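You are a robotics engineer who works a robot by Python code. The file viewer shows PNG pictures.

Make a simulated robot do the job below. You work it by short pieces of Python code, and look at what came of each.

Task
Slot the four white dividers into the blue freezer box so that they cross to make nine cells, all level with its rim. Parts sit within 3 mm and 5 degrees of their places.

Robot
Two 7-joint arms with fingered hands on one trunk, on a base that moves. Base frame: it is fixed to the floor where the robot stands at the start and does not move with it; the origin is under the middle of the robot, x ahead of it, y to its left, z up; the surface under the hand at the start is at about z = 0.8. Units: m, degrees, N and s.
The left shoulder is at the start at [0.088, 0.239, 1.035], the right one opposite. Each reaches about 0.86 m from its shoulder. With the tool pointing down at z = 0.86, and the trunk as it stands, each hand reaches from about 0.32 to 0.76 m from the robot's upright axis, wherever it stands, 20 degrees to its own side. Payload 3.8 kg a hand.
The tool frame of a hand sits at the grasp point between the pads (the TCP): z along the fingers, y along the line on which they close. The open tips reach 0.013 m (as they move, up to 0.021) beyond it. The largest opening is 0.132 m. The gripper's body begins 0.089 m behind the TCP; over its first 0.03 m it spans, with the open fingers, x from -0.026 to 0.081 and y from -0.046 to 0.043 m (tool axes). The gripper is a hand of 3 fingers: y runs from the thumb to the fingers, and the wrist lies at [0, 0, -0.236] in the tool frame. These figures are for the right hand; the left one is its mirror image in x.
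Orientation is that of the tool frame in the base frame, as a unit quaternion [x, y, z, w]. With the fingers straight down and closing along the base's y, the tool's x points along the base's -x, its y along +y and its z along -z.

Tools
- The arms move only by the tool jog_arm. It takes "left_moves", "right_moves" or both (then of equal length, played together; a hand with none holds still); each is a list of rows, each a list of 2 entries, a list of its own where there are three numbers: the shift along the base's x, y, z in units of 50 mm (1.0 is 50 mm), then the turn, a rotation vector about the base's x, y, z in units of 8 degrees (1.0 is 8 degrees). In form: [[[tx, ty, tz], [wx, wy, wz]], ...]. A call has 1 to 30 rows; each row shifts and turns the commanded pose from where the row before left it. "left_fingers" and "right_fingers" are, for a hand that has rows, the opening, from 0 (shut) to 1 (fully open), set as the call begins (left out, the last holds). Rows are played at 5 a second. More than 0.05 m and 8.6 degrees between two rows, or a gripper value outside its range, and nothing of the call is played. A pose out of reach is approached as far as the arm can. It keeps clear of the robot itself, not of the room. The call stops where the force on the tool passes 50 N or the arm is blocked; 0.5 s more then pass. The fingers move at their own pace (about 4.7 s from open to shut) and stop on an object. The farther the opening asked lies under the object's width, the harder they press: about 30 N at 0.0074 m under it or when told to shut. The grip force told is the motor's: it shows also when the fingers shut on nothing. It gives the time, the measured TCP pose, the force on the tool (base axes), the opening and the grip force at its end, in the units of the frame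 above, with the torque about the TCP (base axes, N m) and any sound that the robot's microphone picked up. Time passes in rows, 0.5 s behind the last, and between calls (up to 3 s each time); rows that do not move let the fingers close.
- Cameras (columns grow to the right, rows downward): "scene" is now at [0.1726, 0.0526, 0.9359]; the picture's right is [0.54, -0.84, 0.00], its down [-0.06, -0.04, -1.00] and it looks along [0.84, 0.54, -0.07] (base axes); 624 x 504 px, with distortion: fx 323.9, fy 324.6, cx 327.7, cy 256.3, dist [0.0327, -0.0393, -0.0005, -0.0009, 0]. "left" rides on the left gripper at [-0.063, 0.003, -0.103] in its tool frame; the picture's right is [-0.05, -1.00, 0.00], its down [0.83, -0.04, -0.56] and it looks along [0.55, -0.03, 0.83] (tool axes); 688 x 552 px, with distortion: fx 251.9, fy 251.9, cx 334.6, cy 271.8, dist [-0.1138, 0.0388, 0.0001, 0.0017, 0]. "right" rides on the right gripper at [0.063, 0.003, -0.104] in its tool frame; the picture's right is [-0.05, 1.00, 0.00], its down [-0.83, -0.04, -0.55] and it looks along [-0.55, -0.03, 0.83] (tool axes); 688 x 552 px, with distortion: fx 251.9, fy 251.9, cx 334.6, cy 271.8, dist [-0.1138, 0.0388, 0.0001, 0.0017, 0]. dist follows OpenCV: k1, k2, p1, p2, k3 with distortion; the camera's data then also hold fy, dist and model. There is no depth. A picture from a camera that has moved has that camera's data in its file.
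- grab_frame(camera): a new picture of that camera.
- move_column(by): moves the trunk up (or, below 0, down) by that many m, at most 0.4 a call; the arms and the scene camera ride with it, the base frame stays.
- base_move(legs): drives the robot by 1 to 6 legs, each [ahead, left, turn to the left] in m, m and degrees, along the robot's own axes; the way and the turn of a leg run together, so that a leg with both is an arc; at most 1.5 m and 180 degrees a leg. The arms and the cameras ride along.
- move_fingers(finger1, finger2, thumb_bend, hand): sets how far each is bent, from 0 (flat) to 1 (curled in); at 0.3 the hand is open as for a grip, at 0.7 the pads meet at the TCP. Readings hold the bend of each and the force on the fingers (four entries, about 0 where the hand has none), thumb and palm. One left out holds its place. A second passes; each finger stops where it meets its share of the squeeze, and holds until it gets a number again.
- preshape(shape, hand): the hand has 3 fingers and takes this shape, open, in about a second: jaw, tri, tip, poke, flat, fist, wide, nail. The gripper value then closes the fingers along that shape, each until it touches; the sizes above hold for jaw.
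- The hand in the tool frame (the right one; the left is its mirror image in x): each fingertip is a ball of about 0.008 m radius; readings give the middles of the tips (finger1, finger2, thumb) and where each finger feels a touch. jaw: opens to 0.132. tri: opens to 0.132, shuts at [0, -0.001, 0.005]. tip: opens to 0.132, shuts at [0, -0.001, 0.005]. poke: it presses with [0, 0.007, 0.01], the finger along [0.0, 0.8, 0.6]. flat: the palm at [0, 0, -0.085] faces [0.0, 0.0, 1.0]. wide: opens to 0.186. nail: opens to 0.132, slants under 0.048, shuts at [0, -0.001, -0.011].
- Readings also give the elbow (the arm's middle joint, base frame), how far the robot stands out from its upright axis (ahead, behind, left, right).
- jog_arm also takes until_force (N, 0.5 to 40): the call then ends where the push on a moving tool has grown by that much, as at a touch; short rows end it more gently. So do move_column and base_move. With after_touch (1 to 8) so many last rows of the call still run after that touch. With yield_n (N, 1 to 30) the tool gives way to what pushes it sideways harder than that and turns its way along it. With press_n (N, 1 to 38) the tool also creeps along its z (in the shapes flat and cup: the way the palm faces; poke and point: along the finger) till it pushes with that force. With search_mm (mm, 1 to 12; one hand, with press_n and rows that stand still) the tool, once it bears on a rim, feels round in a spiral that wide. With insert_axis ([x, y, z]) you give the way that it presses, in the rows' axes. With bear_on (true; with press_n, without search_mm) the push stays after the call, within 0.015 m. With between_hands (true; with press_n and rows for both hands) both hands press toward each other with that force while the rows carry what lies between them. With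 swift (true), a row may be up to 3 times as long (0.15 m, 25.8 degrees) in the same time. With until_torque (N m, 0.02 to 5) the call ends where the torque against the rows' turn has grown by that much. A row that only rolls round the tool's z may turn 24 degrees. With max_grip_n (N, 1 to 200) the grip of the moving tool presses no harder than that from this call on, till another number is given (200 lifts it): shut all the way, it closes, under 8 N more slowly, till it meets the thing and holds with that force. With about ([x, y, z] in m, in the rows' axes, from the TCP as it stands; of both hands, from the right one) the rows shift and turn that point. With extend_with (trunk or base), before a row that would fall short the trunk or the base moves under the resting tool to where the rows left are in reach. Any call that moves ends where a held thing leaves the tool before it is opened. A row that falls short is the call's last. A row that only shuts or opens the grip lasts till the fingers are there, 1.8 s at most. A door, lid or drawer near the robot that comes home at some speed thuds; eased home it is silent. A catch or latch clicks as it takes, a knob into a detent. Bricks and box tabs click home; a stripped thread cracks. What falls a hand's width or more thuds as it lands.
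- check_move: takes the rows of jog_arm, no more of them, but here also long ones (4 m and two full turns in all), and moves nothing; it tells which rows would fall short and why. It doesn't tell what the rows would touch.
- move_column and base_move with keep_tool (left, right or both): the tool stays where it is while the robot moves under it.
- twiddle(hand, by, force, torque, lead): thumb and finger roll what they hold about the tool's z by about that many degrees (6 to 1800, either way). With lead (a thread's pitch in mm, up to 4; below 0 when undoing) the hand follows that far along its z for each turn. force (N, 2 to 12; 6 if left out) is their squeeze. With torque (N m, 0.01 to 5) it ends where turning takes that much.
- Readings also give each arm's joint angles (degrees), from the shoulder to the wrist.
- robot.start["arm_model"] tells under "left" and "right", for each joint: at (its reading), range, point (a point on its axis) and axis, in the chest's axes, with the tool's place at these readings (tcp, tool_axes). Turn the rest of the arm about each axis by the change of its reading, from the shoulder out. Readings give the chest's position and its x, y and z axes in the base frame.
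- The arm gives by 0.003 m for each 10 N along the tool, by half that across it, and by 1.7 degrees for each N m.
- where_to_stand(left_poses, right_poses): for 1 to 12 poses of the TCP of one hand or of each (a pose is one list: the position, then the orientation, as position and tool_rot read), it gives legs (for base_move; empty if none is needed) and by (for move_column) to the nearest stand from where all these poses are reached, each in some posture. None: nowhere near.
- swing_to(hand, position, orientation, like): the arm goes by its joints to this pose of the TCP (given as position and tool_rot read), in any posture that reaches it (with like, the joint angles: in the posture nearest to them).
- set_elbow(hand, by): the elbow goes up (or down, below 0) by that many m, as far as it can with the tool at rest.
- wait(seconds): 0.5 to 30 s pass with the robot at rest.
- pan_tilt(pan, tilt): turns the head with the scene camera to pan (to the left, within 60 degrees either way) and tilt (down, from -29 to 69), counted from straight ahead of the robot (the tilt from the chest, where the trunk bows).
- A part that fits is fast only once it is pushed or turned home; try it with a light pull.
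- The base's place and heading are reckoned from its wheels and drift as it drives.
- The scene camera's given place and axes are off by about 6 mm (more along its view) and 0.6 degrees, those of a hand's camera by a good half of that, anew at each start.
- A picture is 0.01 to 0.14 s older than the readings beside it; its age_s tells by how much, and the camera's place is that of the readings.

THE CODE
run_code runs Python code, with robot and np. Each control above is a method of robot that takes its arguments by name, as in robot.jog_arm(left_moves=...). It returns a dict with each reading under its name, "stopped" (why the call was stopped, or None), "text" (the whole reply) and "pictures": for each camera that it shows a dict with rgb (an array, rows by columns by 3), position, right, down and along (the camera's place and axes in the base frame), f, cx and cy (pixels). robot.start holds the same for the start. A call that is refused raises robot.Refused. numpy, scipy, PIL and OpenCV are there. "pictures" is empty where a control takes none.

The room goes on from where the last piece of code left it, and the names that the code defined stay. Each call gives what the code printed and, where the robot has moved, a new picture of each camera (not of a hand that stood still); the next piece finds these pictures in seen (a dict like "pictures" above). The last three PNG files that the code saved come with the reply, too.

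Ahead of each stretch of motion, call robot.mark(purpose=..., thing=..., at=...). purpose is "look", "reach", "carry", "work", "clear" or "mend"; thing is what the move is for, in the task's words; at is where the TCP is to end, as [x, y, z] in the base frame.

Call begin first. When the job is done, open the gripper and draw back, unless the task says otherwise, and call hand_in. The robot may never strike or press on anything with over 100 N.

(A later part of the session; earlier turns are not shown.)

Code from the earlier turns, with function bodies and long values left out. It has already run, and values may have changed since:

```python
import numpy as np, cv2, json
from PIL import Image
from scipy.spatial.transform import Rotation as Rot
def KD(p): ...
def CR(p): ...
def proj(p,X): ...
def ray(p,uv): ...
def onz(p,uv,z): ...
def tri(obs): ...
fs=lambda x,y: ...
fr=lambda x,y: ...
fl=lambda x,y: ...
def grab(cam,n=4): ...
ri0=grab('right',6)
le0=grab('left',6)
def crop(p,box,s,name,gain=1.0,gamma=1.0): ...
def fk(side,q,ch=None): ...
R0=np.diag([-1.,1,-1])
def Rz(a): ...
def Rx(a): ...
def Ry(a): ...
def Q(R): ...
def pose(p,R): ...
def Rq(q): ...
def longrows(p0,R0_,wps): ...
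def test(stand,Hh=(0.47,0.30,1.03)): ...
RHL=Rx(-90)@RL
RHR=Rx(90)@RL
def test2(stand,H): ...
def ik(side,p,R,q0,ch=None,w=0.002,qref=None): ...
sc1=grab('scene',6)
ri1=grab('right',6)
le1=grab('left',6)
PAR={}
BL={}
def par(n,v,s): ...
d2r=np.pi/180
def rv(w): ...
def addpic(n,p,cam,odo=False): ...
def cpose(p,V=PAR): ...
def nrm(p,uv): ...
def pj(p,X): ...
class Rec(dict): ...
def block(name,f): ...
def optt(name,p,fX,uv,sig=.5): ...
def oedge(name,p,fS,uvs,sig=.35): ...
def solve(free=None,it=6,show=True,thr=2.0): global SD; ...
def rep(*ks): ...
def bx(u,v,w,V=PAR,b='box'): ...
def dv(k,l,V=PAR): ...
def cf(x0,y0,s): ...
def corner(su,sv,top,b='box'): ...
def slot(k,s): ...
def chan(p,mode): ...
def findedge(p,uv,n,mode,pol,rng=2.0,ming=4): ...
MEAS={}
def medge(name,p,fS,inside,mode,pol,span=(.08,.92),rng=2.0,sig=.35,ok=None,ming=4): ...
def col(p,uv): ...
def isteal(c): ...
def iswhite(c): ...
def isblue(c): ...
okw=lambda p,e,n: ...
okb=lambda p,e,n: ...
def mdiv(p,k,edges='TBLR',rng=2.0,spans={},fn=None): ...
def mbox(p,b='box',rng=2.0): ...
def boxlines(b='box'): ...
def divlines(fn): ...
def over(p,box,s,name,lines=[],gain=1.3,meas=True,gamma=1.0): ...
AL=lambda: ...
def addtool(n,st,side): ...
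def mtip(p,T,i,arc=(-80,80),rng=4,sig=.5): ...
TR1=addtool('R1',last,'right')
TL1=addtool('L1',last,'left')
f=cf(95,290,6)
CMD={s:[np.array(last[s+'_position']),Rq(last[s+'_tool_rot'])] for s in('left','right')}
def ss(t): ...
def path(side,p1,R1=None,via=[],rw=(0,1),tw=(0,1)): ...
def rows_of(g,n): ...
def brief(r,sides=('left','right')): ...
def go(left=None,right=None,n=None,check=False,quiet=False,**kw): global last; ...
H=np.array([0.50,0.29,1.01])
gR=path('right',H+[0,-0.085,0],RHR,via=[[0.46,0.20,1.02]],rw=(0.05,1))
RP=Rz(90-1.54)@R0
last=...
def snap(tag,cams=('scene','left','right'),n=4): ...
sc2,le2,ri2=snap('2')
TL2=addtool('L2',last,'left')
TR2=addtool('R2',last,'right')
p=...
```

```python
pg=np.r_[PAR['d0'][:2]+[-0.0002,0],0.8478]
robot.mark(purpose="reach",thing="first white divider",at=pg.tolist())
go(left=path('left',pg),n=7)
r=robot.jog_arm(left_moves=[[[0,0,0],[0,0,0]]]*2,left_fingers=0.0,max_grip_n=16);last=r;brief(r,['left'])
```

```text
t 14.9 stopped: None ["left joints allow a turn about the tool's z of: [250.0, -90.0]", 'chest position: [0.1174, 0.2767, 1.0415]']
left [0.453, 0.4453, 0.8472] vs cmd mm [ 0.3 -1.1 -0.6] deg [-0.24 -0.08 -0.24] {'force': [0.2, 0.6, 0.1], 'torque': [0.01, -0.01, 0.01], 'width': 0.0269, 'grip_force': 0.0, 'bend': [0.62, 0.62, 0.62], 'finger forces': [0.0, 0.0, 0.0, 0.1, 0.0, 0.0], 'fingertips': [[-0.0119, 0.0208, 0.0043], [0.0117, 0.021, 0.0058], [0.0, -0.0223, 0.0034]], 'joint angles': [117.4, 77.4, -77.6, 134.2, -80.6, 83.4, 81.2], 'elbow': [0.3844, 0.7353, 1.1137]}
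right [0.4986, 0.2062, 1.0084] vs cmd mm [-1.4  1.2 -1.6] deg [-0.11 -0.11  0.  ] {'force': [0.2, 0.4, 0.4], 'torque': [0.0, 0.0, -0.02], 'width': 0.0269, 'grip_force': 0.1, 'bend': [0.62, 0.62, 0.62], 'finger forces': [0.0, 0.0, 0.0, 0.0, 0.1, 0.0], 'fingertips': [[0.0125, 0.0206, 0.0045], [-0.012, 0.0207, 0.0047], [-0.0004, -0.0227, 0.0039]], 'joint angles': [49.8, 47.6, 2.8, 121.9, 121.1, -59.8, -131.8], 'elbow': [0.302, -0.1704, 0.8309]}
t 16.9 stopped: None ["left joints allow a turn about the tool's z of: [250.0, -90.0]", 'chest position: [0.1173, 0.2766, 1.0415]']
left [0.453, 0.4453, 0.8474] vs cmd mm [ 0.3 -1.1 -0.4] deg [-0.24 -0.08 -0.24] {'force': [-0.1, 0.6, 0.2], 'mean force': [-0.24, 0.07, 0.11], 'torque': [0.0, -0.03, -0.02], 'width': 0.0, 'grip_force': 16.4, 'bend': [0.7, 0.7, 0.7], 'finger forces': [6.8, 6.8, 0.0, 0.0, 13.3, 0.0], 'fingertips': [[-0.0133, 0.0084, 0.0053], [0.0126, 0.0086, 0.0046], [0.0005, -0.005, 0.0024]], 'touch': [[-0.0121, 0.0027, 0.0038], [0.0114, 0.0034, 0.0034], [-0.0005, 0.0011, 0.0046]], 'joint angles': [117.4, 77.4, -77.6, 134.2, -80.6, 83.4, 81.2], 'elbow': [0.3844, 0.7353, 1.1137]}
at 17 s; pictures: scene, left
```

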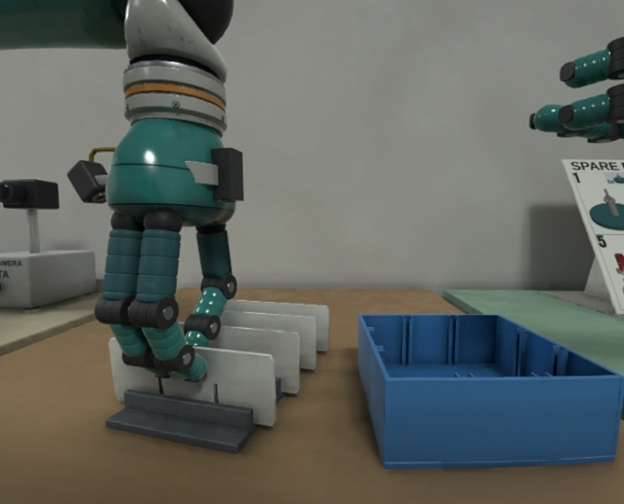

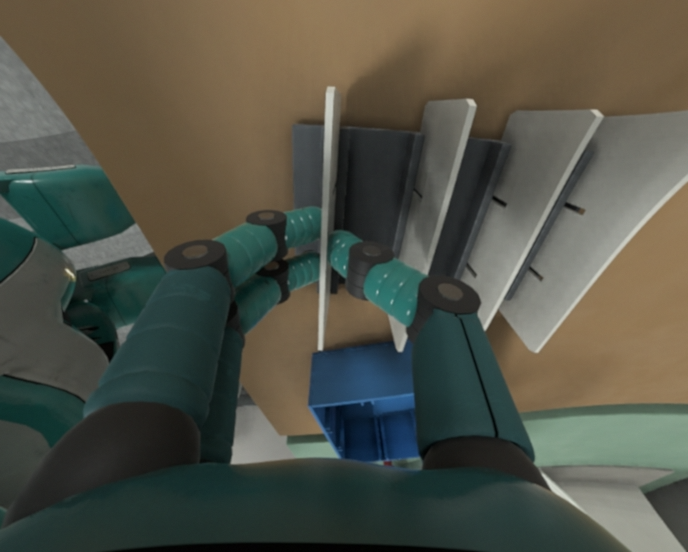

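```python
sc3,le3=snap('3',('scene','left'))
def chain(*gs_w):
    # sum of overlapping position segments, one rotation
    pass
def path2(side,segs,R1=None,rw=(0,1)):
    p0,Ra=CMD[side];R1=Ra if R1 is None else R1;w=Rot.from_matrix(R1@Ra.T).as_rotvec();pts=[np.array(p0,float)]+[np.array(s[0],float) for s in segs]
    def g(t):
        p=pts[0].copy()
        for i,(_,a,b) in enumerate(segs): p+=(pts[i+1]-pts[i])*ss((t-a)/(b-a))
        return p,Rot.from_rotvec(w*ss((t-rw[0])/(rw[1]-rw[0]))).as_matrix()@Ra
    return g
HL=H+[0,0.018,0]
robot.mark(purpose="carry",thing="first white divider",at=HL.tolist())
g=path2('left',[(CMD['left'][0]+[0,0,0.10],0,0.6),(HL,0.28,1)],RHL,(0.28,1))
go(left=g,n=26)
crop(le3,(270,70,430,370),4,'a.png',1.2)
```

```text
t 22.6 stopped: None ["left joints allow a turn about the tool's z of: [230.0, -230.0]", 'chest position: [0.1172, 0.2758, 1.0414]', 'heard: thud, thud']
left [0.5007, 0.3097, 1.0101] vs cmd mm [0.7 1.7 0.1] deg [0.17 0.17 0.17] {'force': [0.0, 0.7, -0.4], 'torque': [0.01, -0.02, 0.0], 'width': 0.0, 'grip_force': 2.9, 'bend': [0.71, 0.71, 0.7], 'finger forces': [0.1, 0.0, 0.1, 0.0, 0.0, 0.0], 'fingertips': [[-0.0116, 0.0055, 0.0051], [0.0116, 0.0062, 0.0042], [0.001, -0.0026, 0.0031]], 'joint angles': [74.9, 81.6, -45.0, 124.4, -5.1, 29.1, 0.6], 'elbow': [0.3234, 0.7891, 1.0126]}
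right [0.4986, 0.2061, 1.0085] vs cmd mm [-1.4  1.1 -1.5] deg [-0.23 -0.11 -0.11] {'force': [0.9, 0.5, 0.5], 'torque': [0.0, 0.01, 0.0], 'width': 0.0269, 'grip_force': 0.0, 'bend': [0.62, 0.62, 0.62], 'finger forces': [0.1, 0.1, 0.0, 0.1, 0.0, 0.0], 'fingertips': [[0.0125, 0.0206, 0.0045], [-0.012, 0.0207, 0.0047], [-0.0004, -0.0227, 0.0039]], 'joint angles': [49.8, 47.6, 2.8, 121.9, 121.1, -59.8, -131.8], 'elbow': [0.302, -0.1704, 0.8309]}
at 23 s; pictures: scene, left, a.png
```

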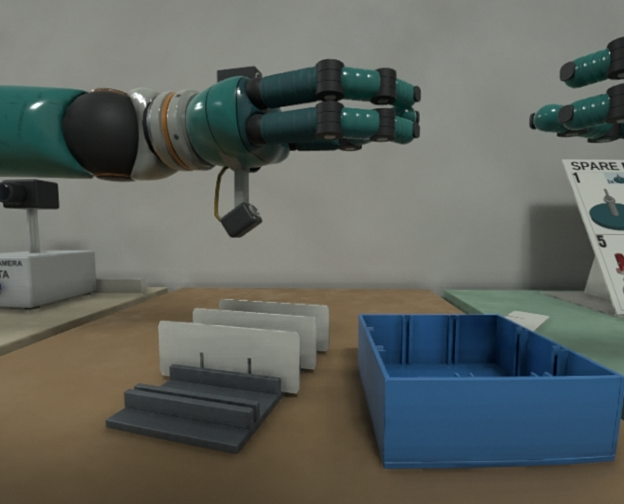

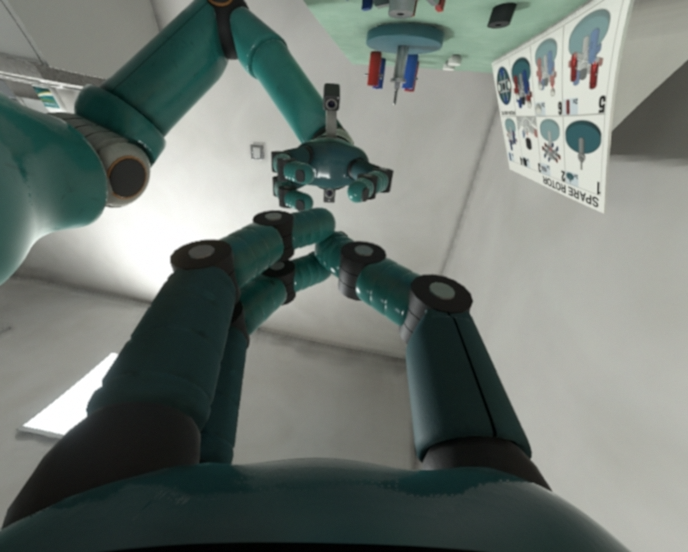

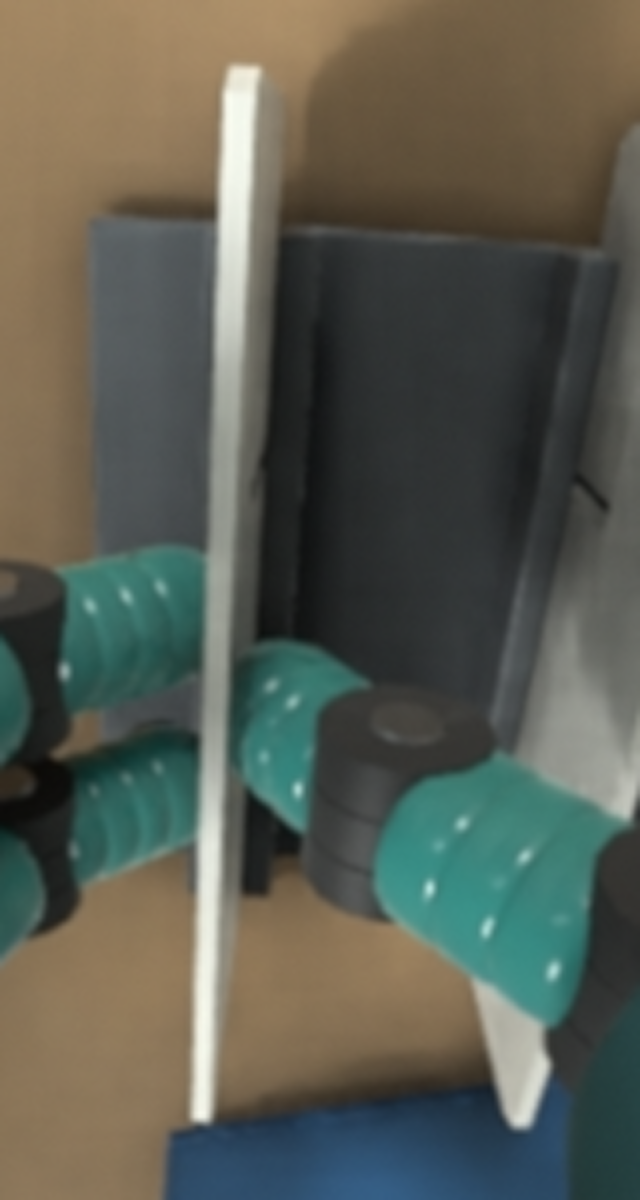

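```python
print(last['text'])
sc4,le4,ri4=snap('4')
crop(sc4,(430,280,624,390),8,'a.png',1.4)
crop(ri4,(0,0,688,552),2,'b.png',1.2)
over(sc4,(90,280,624,480),3,'c.png',AL())
for uv in[(505,317),(513,311),(549,316),(535,330)]:print(onz(sc4,uv,0.803))
```

```text
t: 22.6
left_position: [0.5007, 0.3097, 1.0101]
left_tool_rot: [0.502, -0.499, 0.499, 0.499]
left_force: [0.0, 0.7, -0.4]
left_torque: [0.01, -0.02, 0.0]
left_width: 0.0
left_grip_force: 2.9
left_shape: jaw
left_bend: [0.71, 0.71, 0.7]
left_finger forces: [0.1, 0.0, 0.1, 0.0, 0.0, 0.0]
left_fingertips: [[-0.0116, 0.0055, 0.0051], [0.0116, 0.0062, 0.0042], [0.001, -0.0026, 0.0031]]
left_joint angles: [74.9, 81.6, -45.0, 124.4, -5.1, 29.1, 0.6]
left_elbow: [0.3234, 0.7891, 1.0126]
right_position: [0.4986, 0.2061, 1.0085]
right_tool_rot: [0.501, -0.501, -0.498, -0.5]
right_force: [0.9, 0.5, 0.5]
right_torque: [0.0, 0.01, 0.0]
right_width: 0.0269
right_grip_force: 0.0
right_shape: jaw
right_bend: [0.62, 0.62, 0.62]
right_finger forces: [0.1, 0.1, 0.0, 0.1, 0.0, 0.0]
right_fingertips: [[0.0125, 0.0206, 0.0045], [-0.012, 0.0207, 0.0047], [-0.0004, -0.0227, 0.0039]]
right_joint angles: [49.8, 47.6, 2.8, 121.9, 121.1, -59.8, -131.8]
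right_elbow: [0.302, -0.1704, 0.8309]
left joints allow a turn about the tool's z of: [230.0, -230.0]
trunk travel left (down, up): [-0.344, 0.138]
robot x, y, heading: [0.0696, 0.2789, 0.0]
stands out: [0.494, 0.28, 0.58, 0.522]
chest position: [0.1172, 0.2758, 1.0414]
chest axes: [[0.8694, 0.0007, -0.4941], [-0.0008, 1.0, 0.0], [0.4941, 0.0004, 0.8694]]
head pan, tilt: [13.1, 5.0]
heard: thud, thud
[0.7692 0.1516 0.803 ]
[0.8098 0.129  0.803 ]
[0.7898 0.0865 0.803 ]
[0.7113 0.1325 0.803 ]
at 23 s; pictures: a.png, b.png, c.png
```

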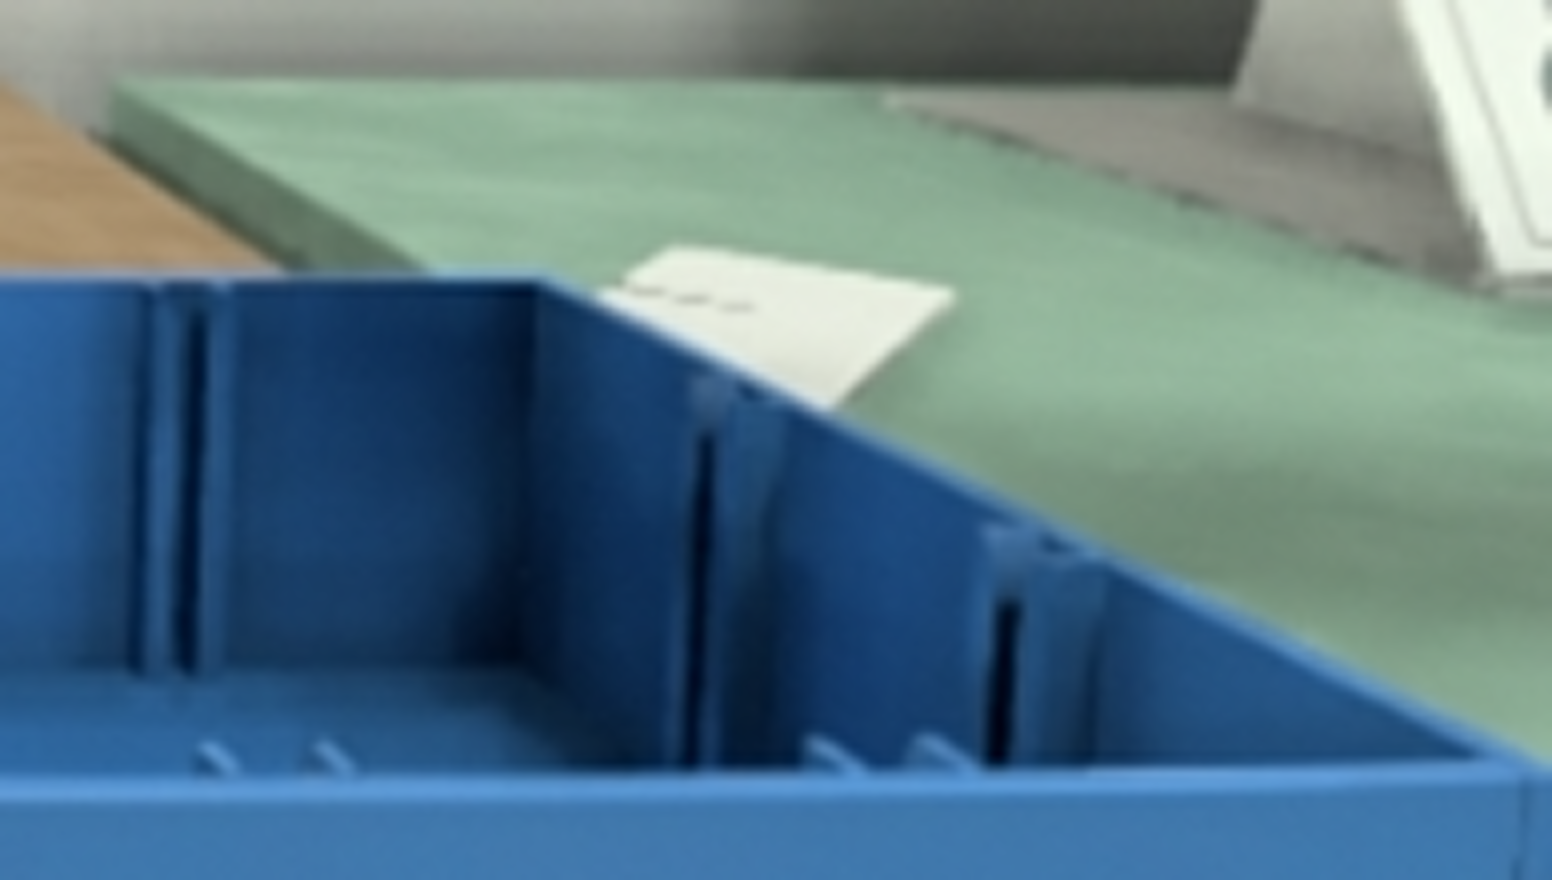

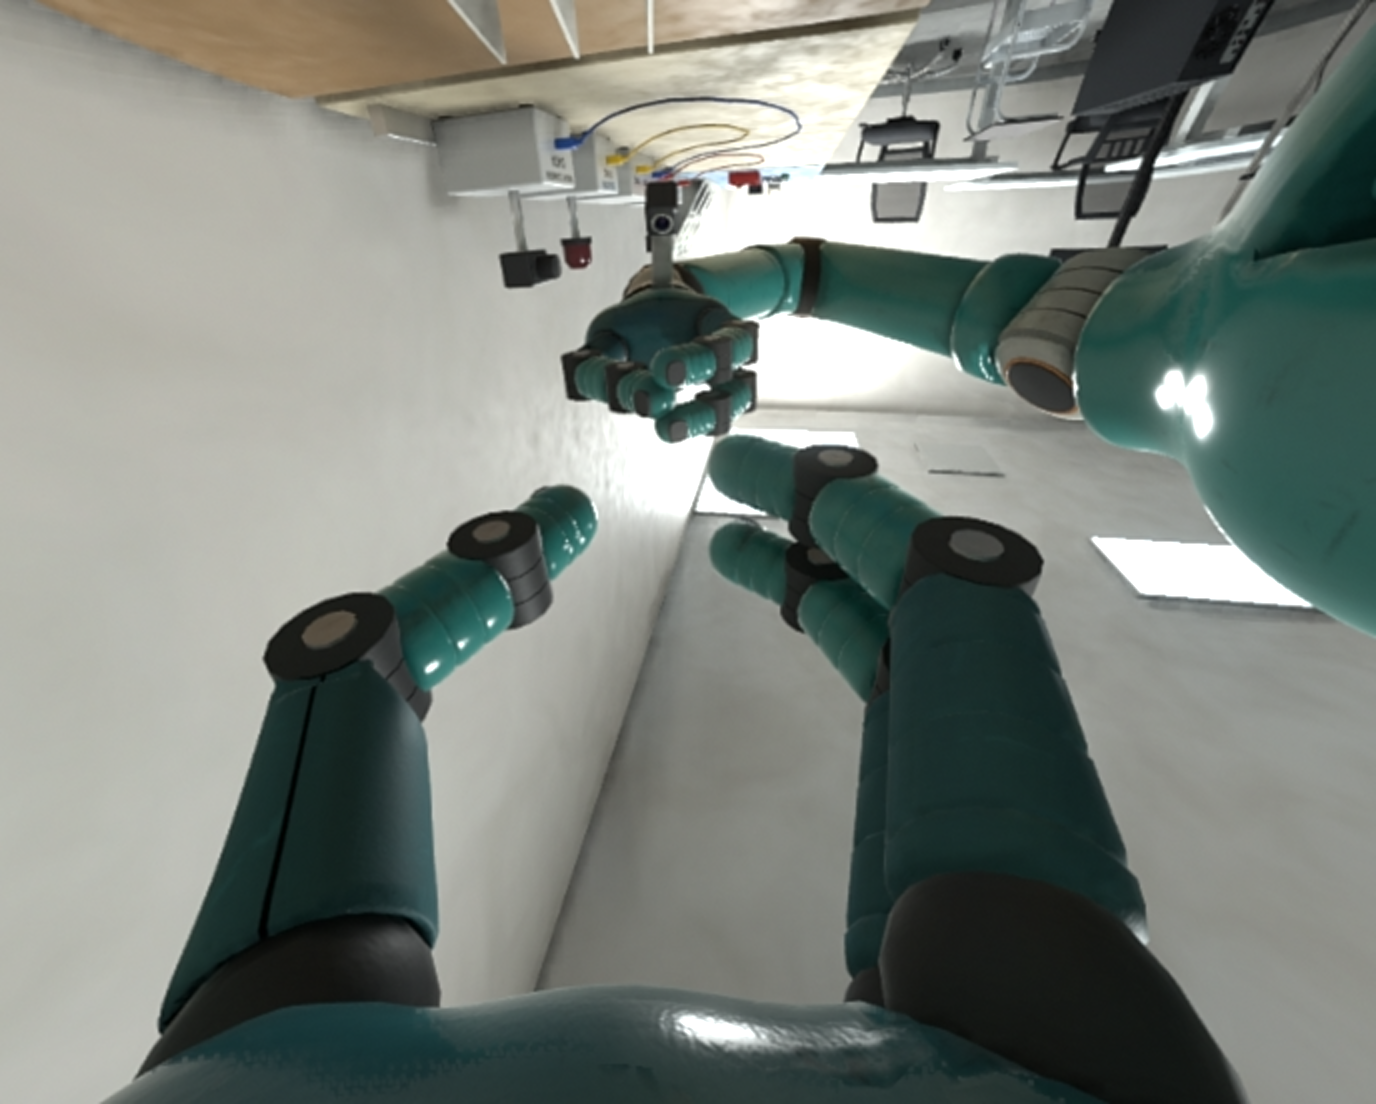

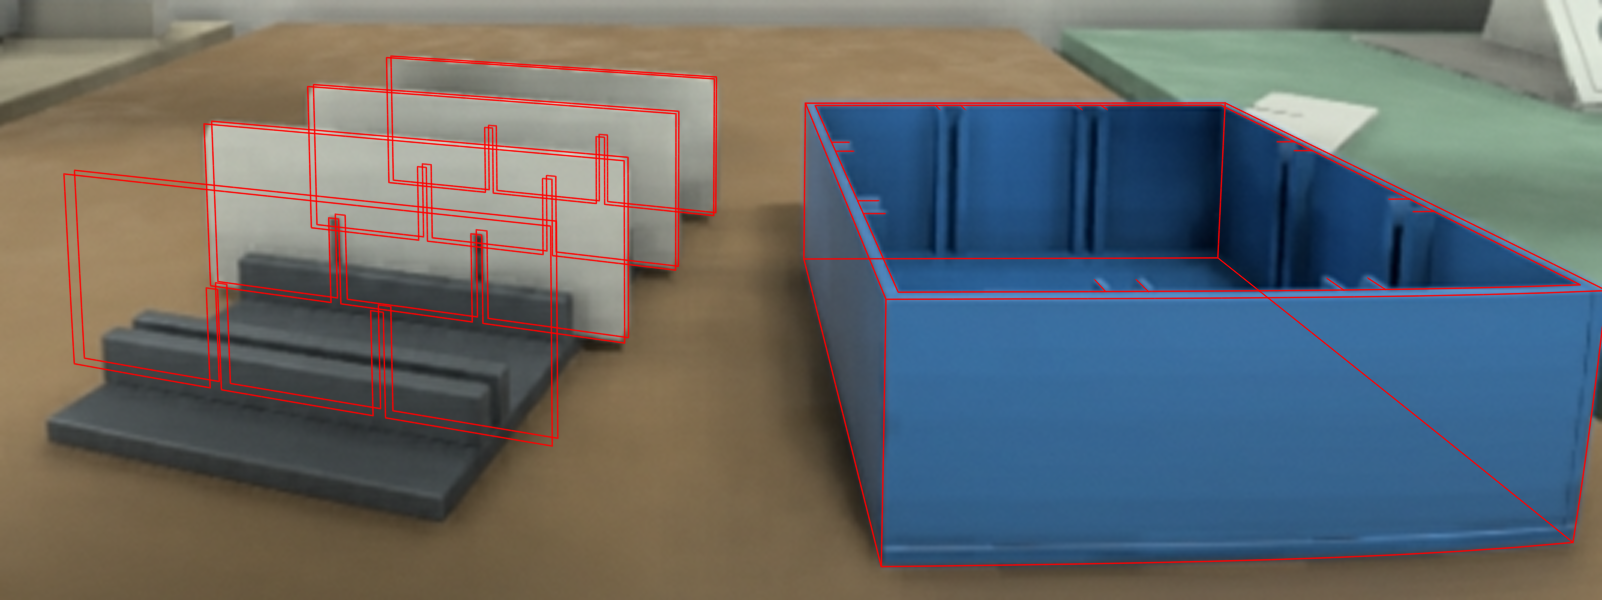

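```python
par('h3',PAR['d0']+[0,0,0,0,-0.1,0],[.005,.005,.005,.05,.3,.05])
f3=cf(270,70,4)
oedge('a',le3,lambda V:[dv('h3',[-V['dd'][2],y*V['dd'][0],V['dd'][1]],V) for y in(-1,1)],[f3(223,110),f3(213,450),f3(192,1100)])
oedge('b',le3,lambda V:[dv('h3',[V['dd'][2],y*V['dd'][0],-V['dd'][1]],V) for y in(-1,1)],[f3(279,240),f3(270,400),f3(243,830)])
mbox(sc3);mbox(le3)
for k in('d1','d2','d3'): mdiv(le3,k,'TL')
for rng in(3,2):
    mdiv(sc3,'h3','LRB',rng,spans={'B':(.03,.1)});mdiv(sc3,'h3','T',rng,spans={'T':(.05,.35)})
    solve(free=['h3','n_le3','n_sc3'])
rep('h3','d0');print(np.degrees(PAR['h3'][3:]))
over(sc3,(95,270,345,460),6,'a.png',divlines(lambda l:dv('h3',l)))
over(le3,(220,70,620,370),4,'b.png',divlines(lambda l:dv('h3',l)))
```

```text
bad: []
bad: []
h3 [ 0.4519  0.4464  0.8306  0.0017 -0.0674 -0.0275] +- [0.0002 0.0002 0.0004 0.0072 0.0029 0.0016]
d0 [ 0.4529  0.4464  0.83   -0.0008  0.0084 -0.0265] +- None
[ 0.0998 -3.8637 -1.5765]
at 23 s; pictures: a.png, b.png
```

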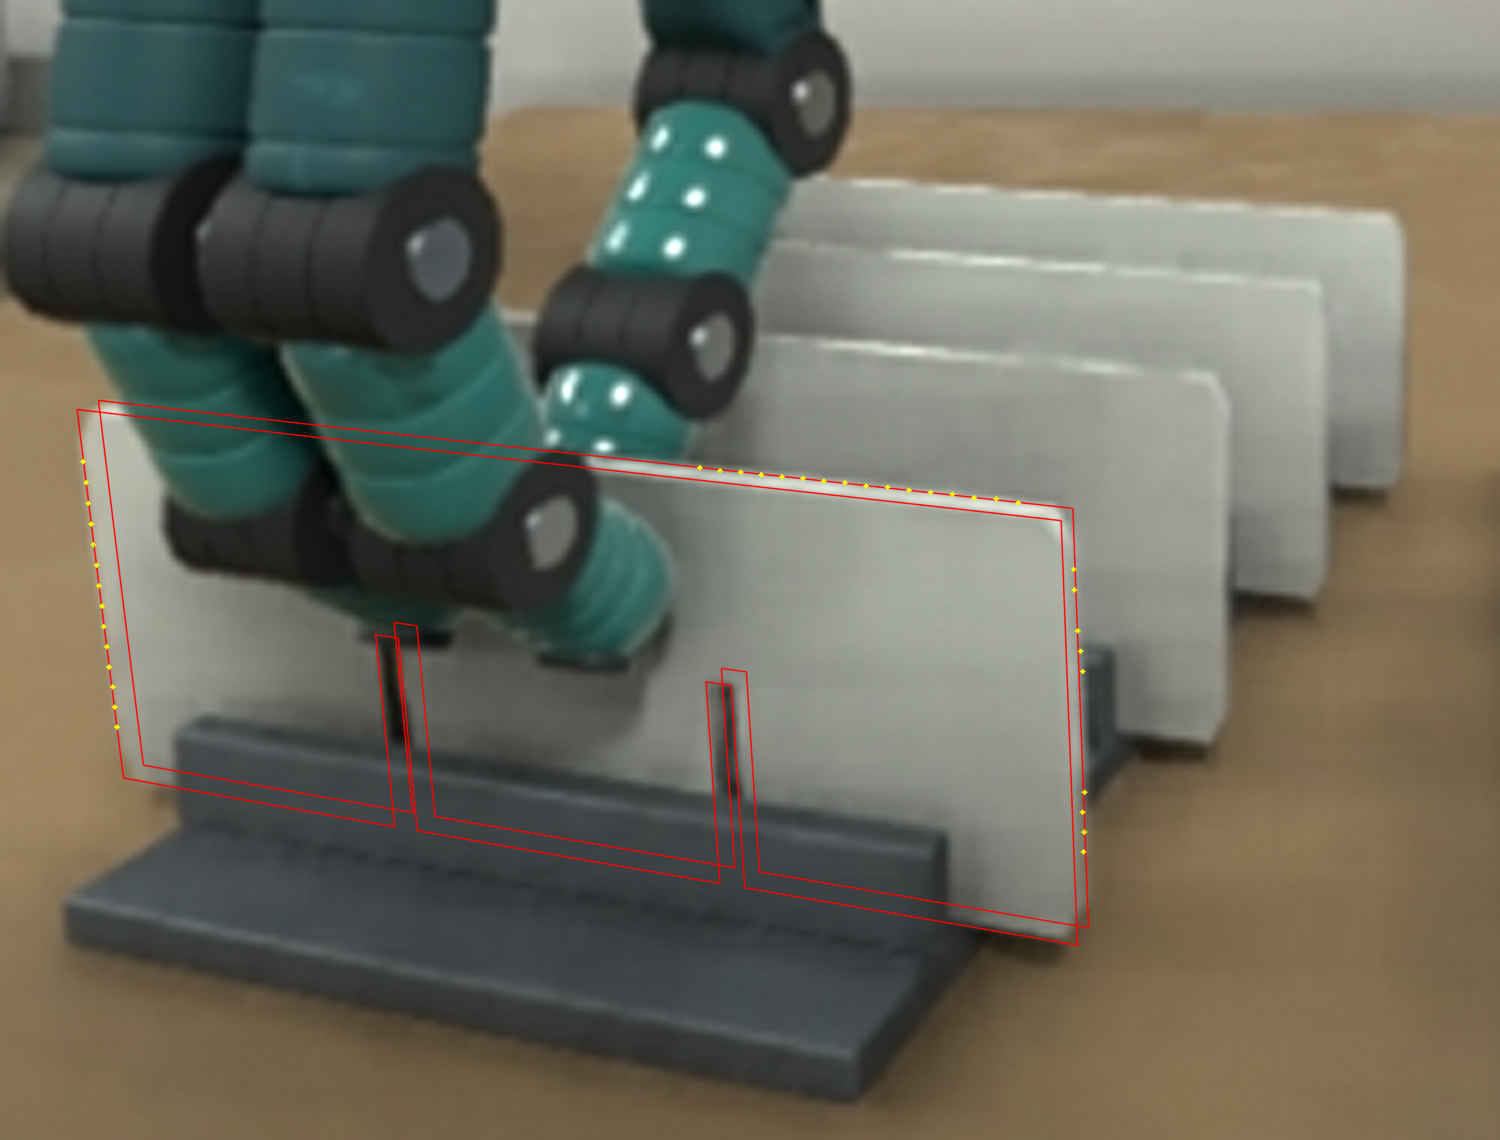

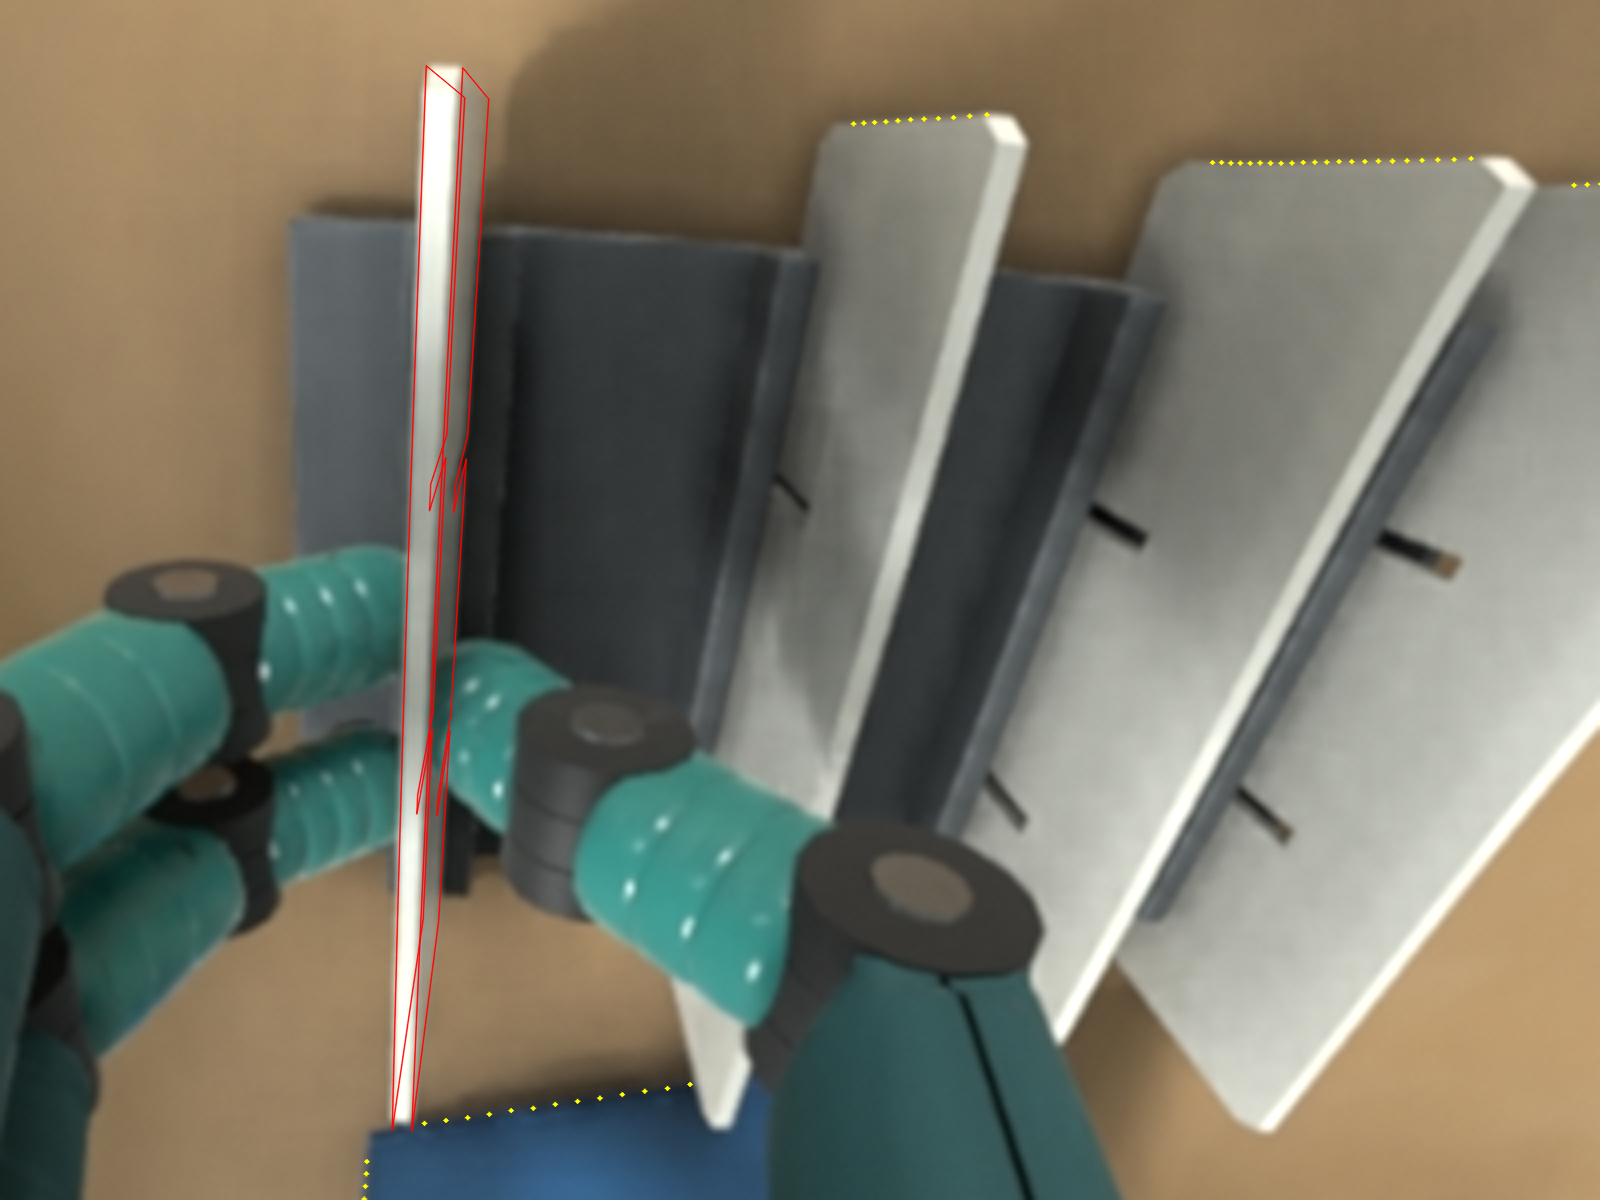

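```python
TL4=addtool('L4',last,'left');TR4=addtool('R4',last,'right')
def cray(p,uv):
    R,t=cpose(p);d=R@nrm(p,uv)[0];return t,d/np.linalg.norm(d)
def onplane(p,uv,P,n):
    t,d=cray(p,uv);return t+d*((np.array(P)-t)@n)/(d@n)
L=[[TL4([x,0.006,z]),TL4([x+0.04,0.006,z])] for x in(-0.02,) for z in(0,.005,.01,.015,.02)]
over(sc4,(300,45,460,165),8,'a.png',L,1.8)
L=[[TL2([0.012,-.06,z]),TL2([0.012,.06,z])] for z in np.arange(-.09,.021,.01)]+[[TL2([0.012,y,-.09]),TL2([0.012,y,.02])] for y in np.arange(-.06,.061,.01)]
over(ri2,(300,50,440,190),9,'b.png',L,1.3)
```

```text
at 23 s; pictures: a.png, b.png
```

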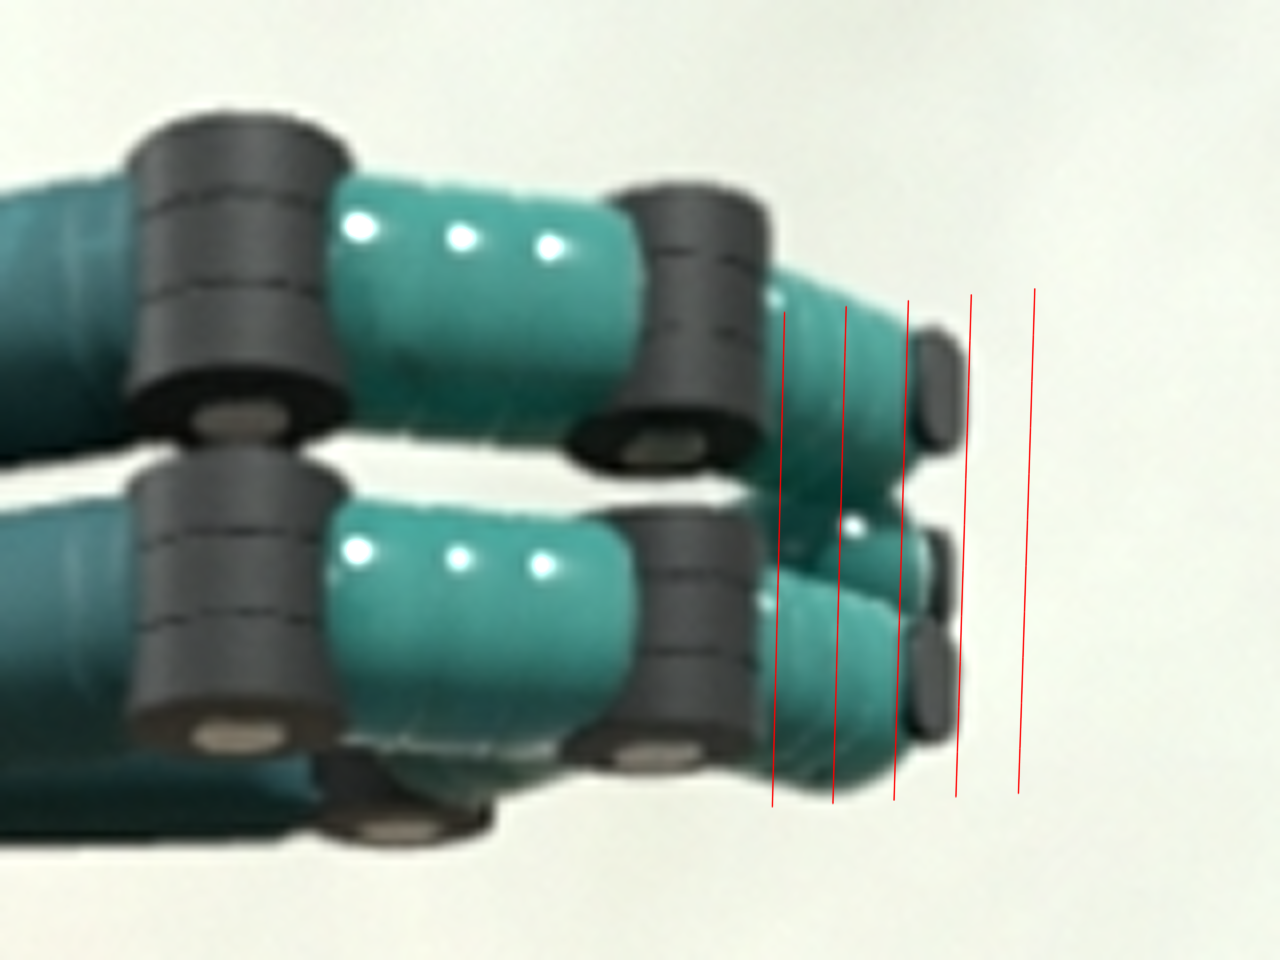

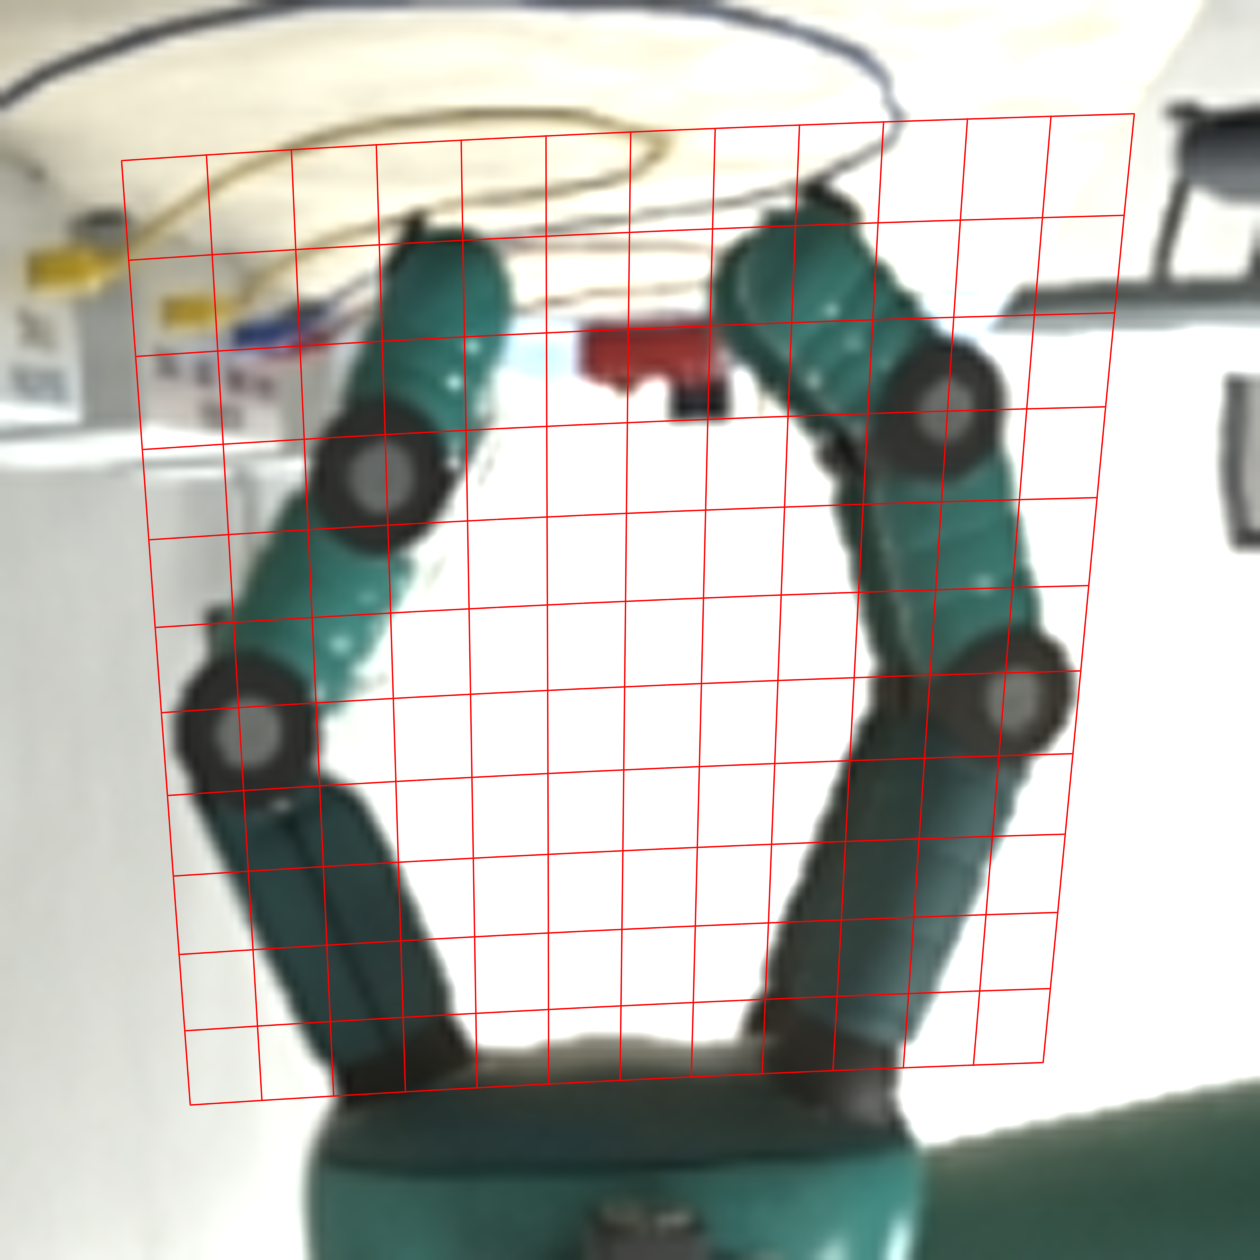

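```python
pg=np.r_[PAR['d1'][:2]+[0,0.0007],0.8462]
robot.mark(purpose="reach",thing="second white divider",at=pg.tolist())
g=path2('left',[(pg+[0,0,0.075],0,0.75),(pg,0.58,1)],RP,(0,0.72))
go(left=g,n=24,left_fingers=0.15)
Z=[[[0,0,0],[0,0,0]]]
r=robot.jog_arm(left_moves=Z*2,left_fingers=0.0,max_grip_n=5);last=r;brief(r,['left'])
```

```text
t 27.8 stopped: None ["left joints allow a turn about the tool's z of: [240.0, -100.0]", 'chest position: [0.1176, 0.2765, 1.0442]']
left [0.4982, 0.4476, 0.8463] vs cmd mm [0.  1.4 0.1] deg [-0.08 -0.08  0.16] {'force': [0.0, -0.5, -0.8], 'torque': [-0.02, 0.01, -0.01], 'width': 0.0195, 'grip_force': 0.1, 'bend': [0.64, 0.64, 0.64], 'finger forces': [0.0, 0.0, 0.0, 0.0, 0.1, 0.1], 'fingertips': [[-0.0117, 0.0179, 0.0047], [0.0115, 0.0185, 0.006], [0.0002, -0.0187, 0.0042]], 'joint angles': [120.5, 75.1, -83.1, 124.7, -80.4, 81.9, 74.0], 'elbow': [0.3932, 0.7252, 1.1194]}
right [0.4986, 0.2061, 1.0085] vs cmd mm [-1.4  1.1 -1.5] deg [-0.11 -0.11  0.  ] {'force': [-0.3, 0.5, 0.1], 'torque': [0.01, -0.02, 0.01], 'width': 0.0269, 'grip_force': 0.1, 'bend': [0.62, 0.62, 0.62], 'finger forces': [0.1, 0.1, 0.0, 0.0, 0.0, 0.0], 'fingertips': [[0.0125, 0.0206, 0.0045], [-0.012, 0.0207, 0.0047], [-0.0004, -0.0227, 0.0039]], 'joint angles': [49.7, 47.5, 2.8, 121.8, 121.1, -59.9, -132.0], 'elbow': [0.3023, -0.1658, 0.8297]}
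t 29.4 stopped: None ["left joints allow a turn about the tool's z of: [240.0, -100.0]", 'chest position: [0.1175, 0.2765, 1.0442]']
left [0.4981, 0.4477, 0.8465] vs cmd mm [-0.1  1.5  0.3] deg [-0.08 -0.08  0.16] {'force': [-0.5, -0.4, -0.1], 'mean force': [0.11, -0.12, 0.0], 'torque': [-0.03, 0.01, -0.03], 'width': 0.0002, 'grip_force': 4.9, 'bend': [0.7, 0.7, 0.7], 'finger forces': [1.9, 3.1, 0.1, 0.1, 4.7, 0.0], 'fingertips': [[-0.0117, 0.0072, 0.0059], [0.0117, 0.0078, 0.0062], [-0.0007, -0.009, 0.0046]], 'touch': [[-0.0122, 0.0008, 0.0052], [0.0111, 0.0011, 0.0061], [-0.0004, -0.0018, 0.0035]], 'joint angles': [120.6, 75.1, -83.1, 124.7, -80.4, 81.9, 74.0], 'elbow': [0.3932, 0.7252, 1.1194]}
at 29 s; pictures: scene, left
```

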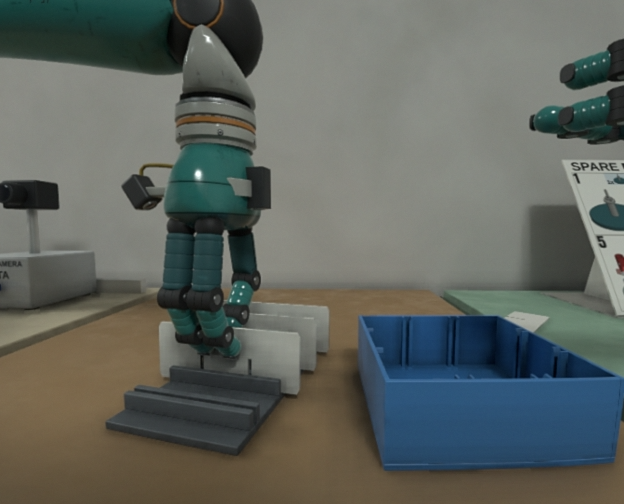

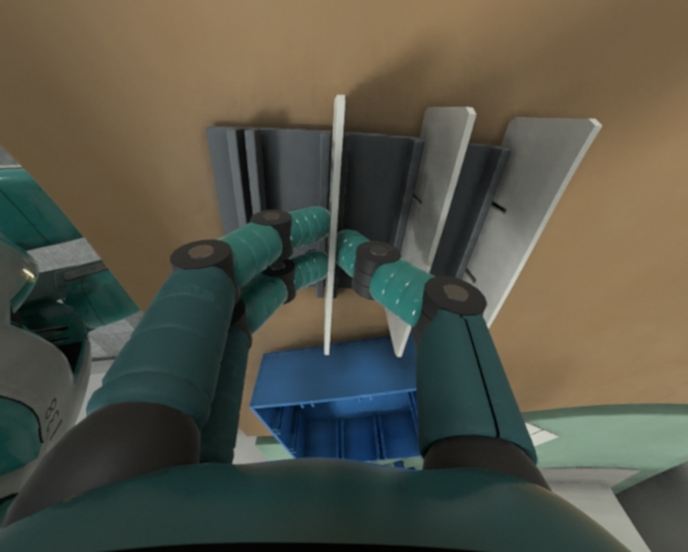

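```python
sc5,le5=snap('5',('scene','left'))
robot.mark(purpose="carry",thing="second white divider",at=HL.tolist())
go(left=path('left',CMD['left'][0]+[0,0,0.017]),n=5)
sc6,le6=snap('6',('scene','left'))
last=robot.wait(seconds=2.0);brief(last,['left'])
sc7,le7=snap('7',('scene','left'))
Image.fromarray(np.hstack([crop(p,(290,80,390,370),4,None,1.2) for p in(le5,le6,le7)])).save('a.png')
Image.fromarray(np.vstack([crop(p,(150,290,320,405),5,None,1.4) for p in(sc6,sc7)])).save('b.png')
```

```text
t 30.7 stopped: None ["left joints allow a turn about the tool's z of: [240.0, -100.0]", 'chest position: [0.1176, 0.2765, 1.0442]']
left [0.5, 0.4461, 0.8644] vs cmd mm [ 1.8 -0.1  1.2] deg [-0.08 -0.08  0.16] {'force': [-1.5, 0.4, 0.1], 'torque': [0.02, 0.01, -0.05], 'width': 0.0002, 'grip_force': 5.4, 'bend': [0.7, 0.7, 0.7], 'finger forces': [2.3, 2.7, 0.1, 0.0, 4.8, 0.0], 'fingertips': [[-0.0117, 0.0072, 0.0059], [0.0121, 0.0065, 0.0056], [-0.0007, -0.009, 0.0046]], 'touch': [[-0.0119, 0.0006, 0.0047], [0.0112, 0.0002, 0.0057], [-0.0007, -0.0025, 0.0049]], 'joint angles': [122.1, 75.4, -81.8, 124.1, -78.1, 83.7, 73.6], 'elbow': [0.3932, 0.725, 1.1279]}
right [0.4986, 0.2061, 1.0084] vs cmd mm [-1.4  1.1 -1.6] deg [-0.11 -0.11 -0.23] {'force': [0.0, -0.4, -0.6], 'torque': [0.0, -0.01, 0.02], 'width': 0.0269, 'grip_force': 0.1, 'bend': [0.62, 0.62, 0.62], 'finger forces': [0.1, 0.0, 0.1, 0.1, 0.0, 0.0], 'fingertips': [[0.0125, 0.0206, 0.0045], [-0.012, 0.0207, 0.0047], [-0.0004, -0.0227, 0.0039]], 'joint angles': [49.7, 47.5, 2.8, 121.8, 121.1, -59.9, -132.0], 'elbow': [0.3023, -0.1658, 0.8297]}
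t 32.7 stopped: None ['chest position: [0.1176, 0.2765, 1.0442]']
left [0.5001, 0.446, 0.8642] vs cmd mm [ 1.9 -0.2  1. ] deg [-0.08 -0.08  0.16] {'force': [-0.5, 0.5, -1.2], 'mean force': [0.09, 0.22, -0.08], 'torque': [0.02, 0.02, -0.02], 'width': 0.0002, 'grip_force': 4.9, 'bend': [0.7, 0.7, 0.7], 'finger forces': [2.3, 2.7, 0.0, 0.1, 4.9, 0.0], 'fingertips': [[-0.0117, 0.0072, 0.0059], [0.0121, 0.0065, 0.0056], [-0.0007, -0.009, 0.0046]], 'touch': [[-0.0118, 0.0008, 0.0045], [0.0109, 0.0002, 0.0063], [-0.0001, -0.0017, 0.0045]], 'joint angles': [122.1, 75.4, -81.8, 124.1, -78.2, 83.7, 73.6], 'elbow': [0.3932, 0.725, 1.1279]}
at 33 s; pictures: scene, left, a.png, b.png
```

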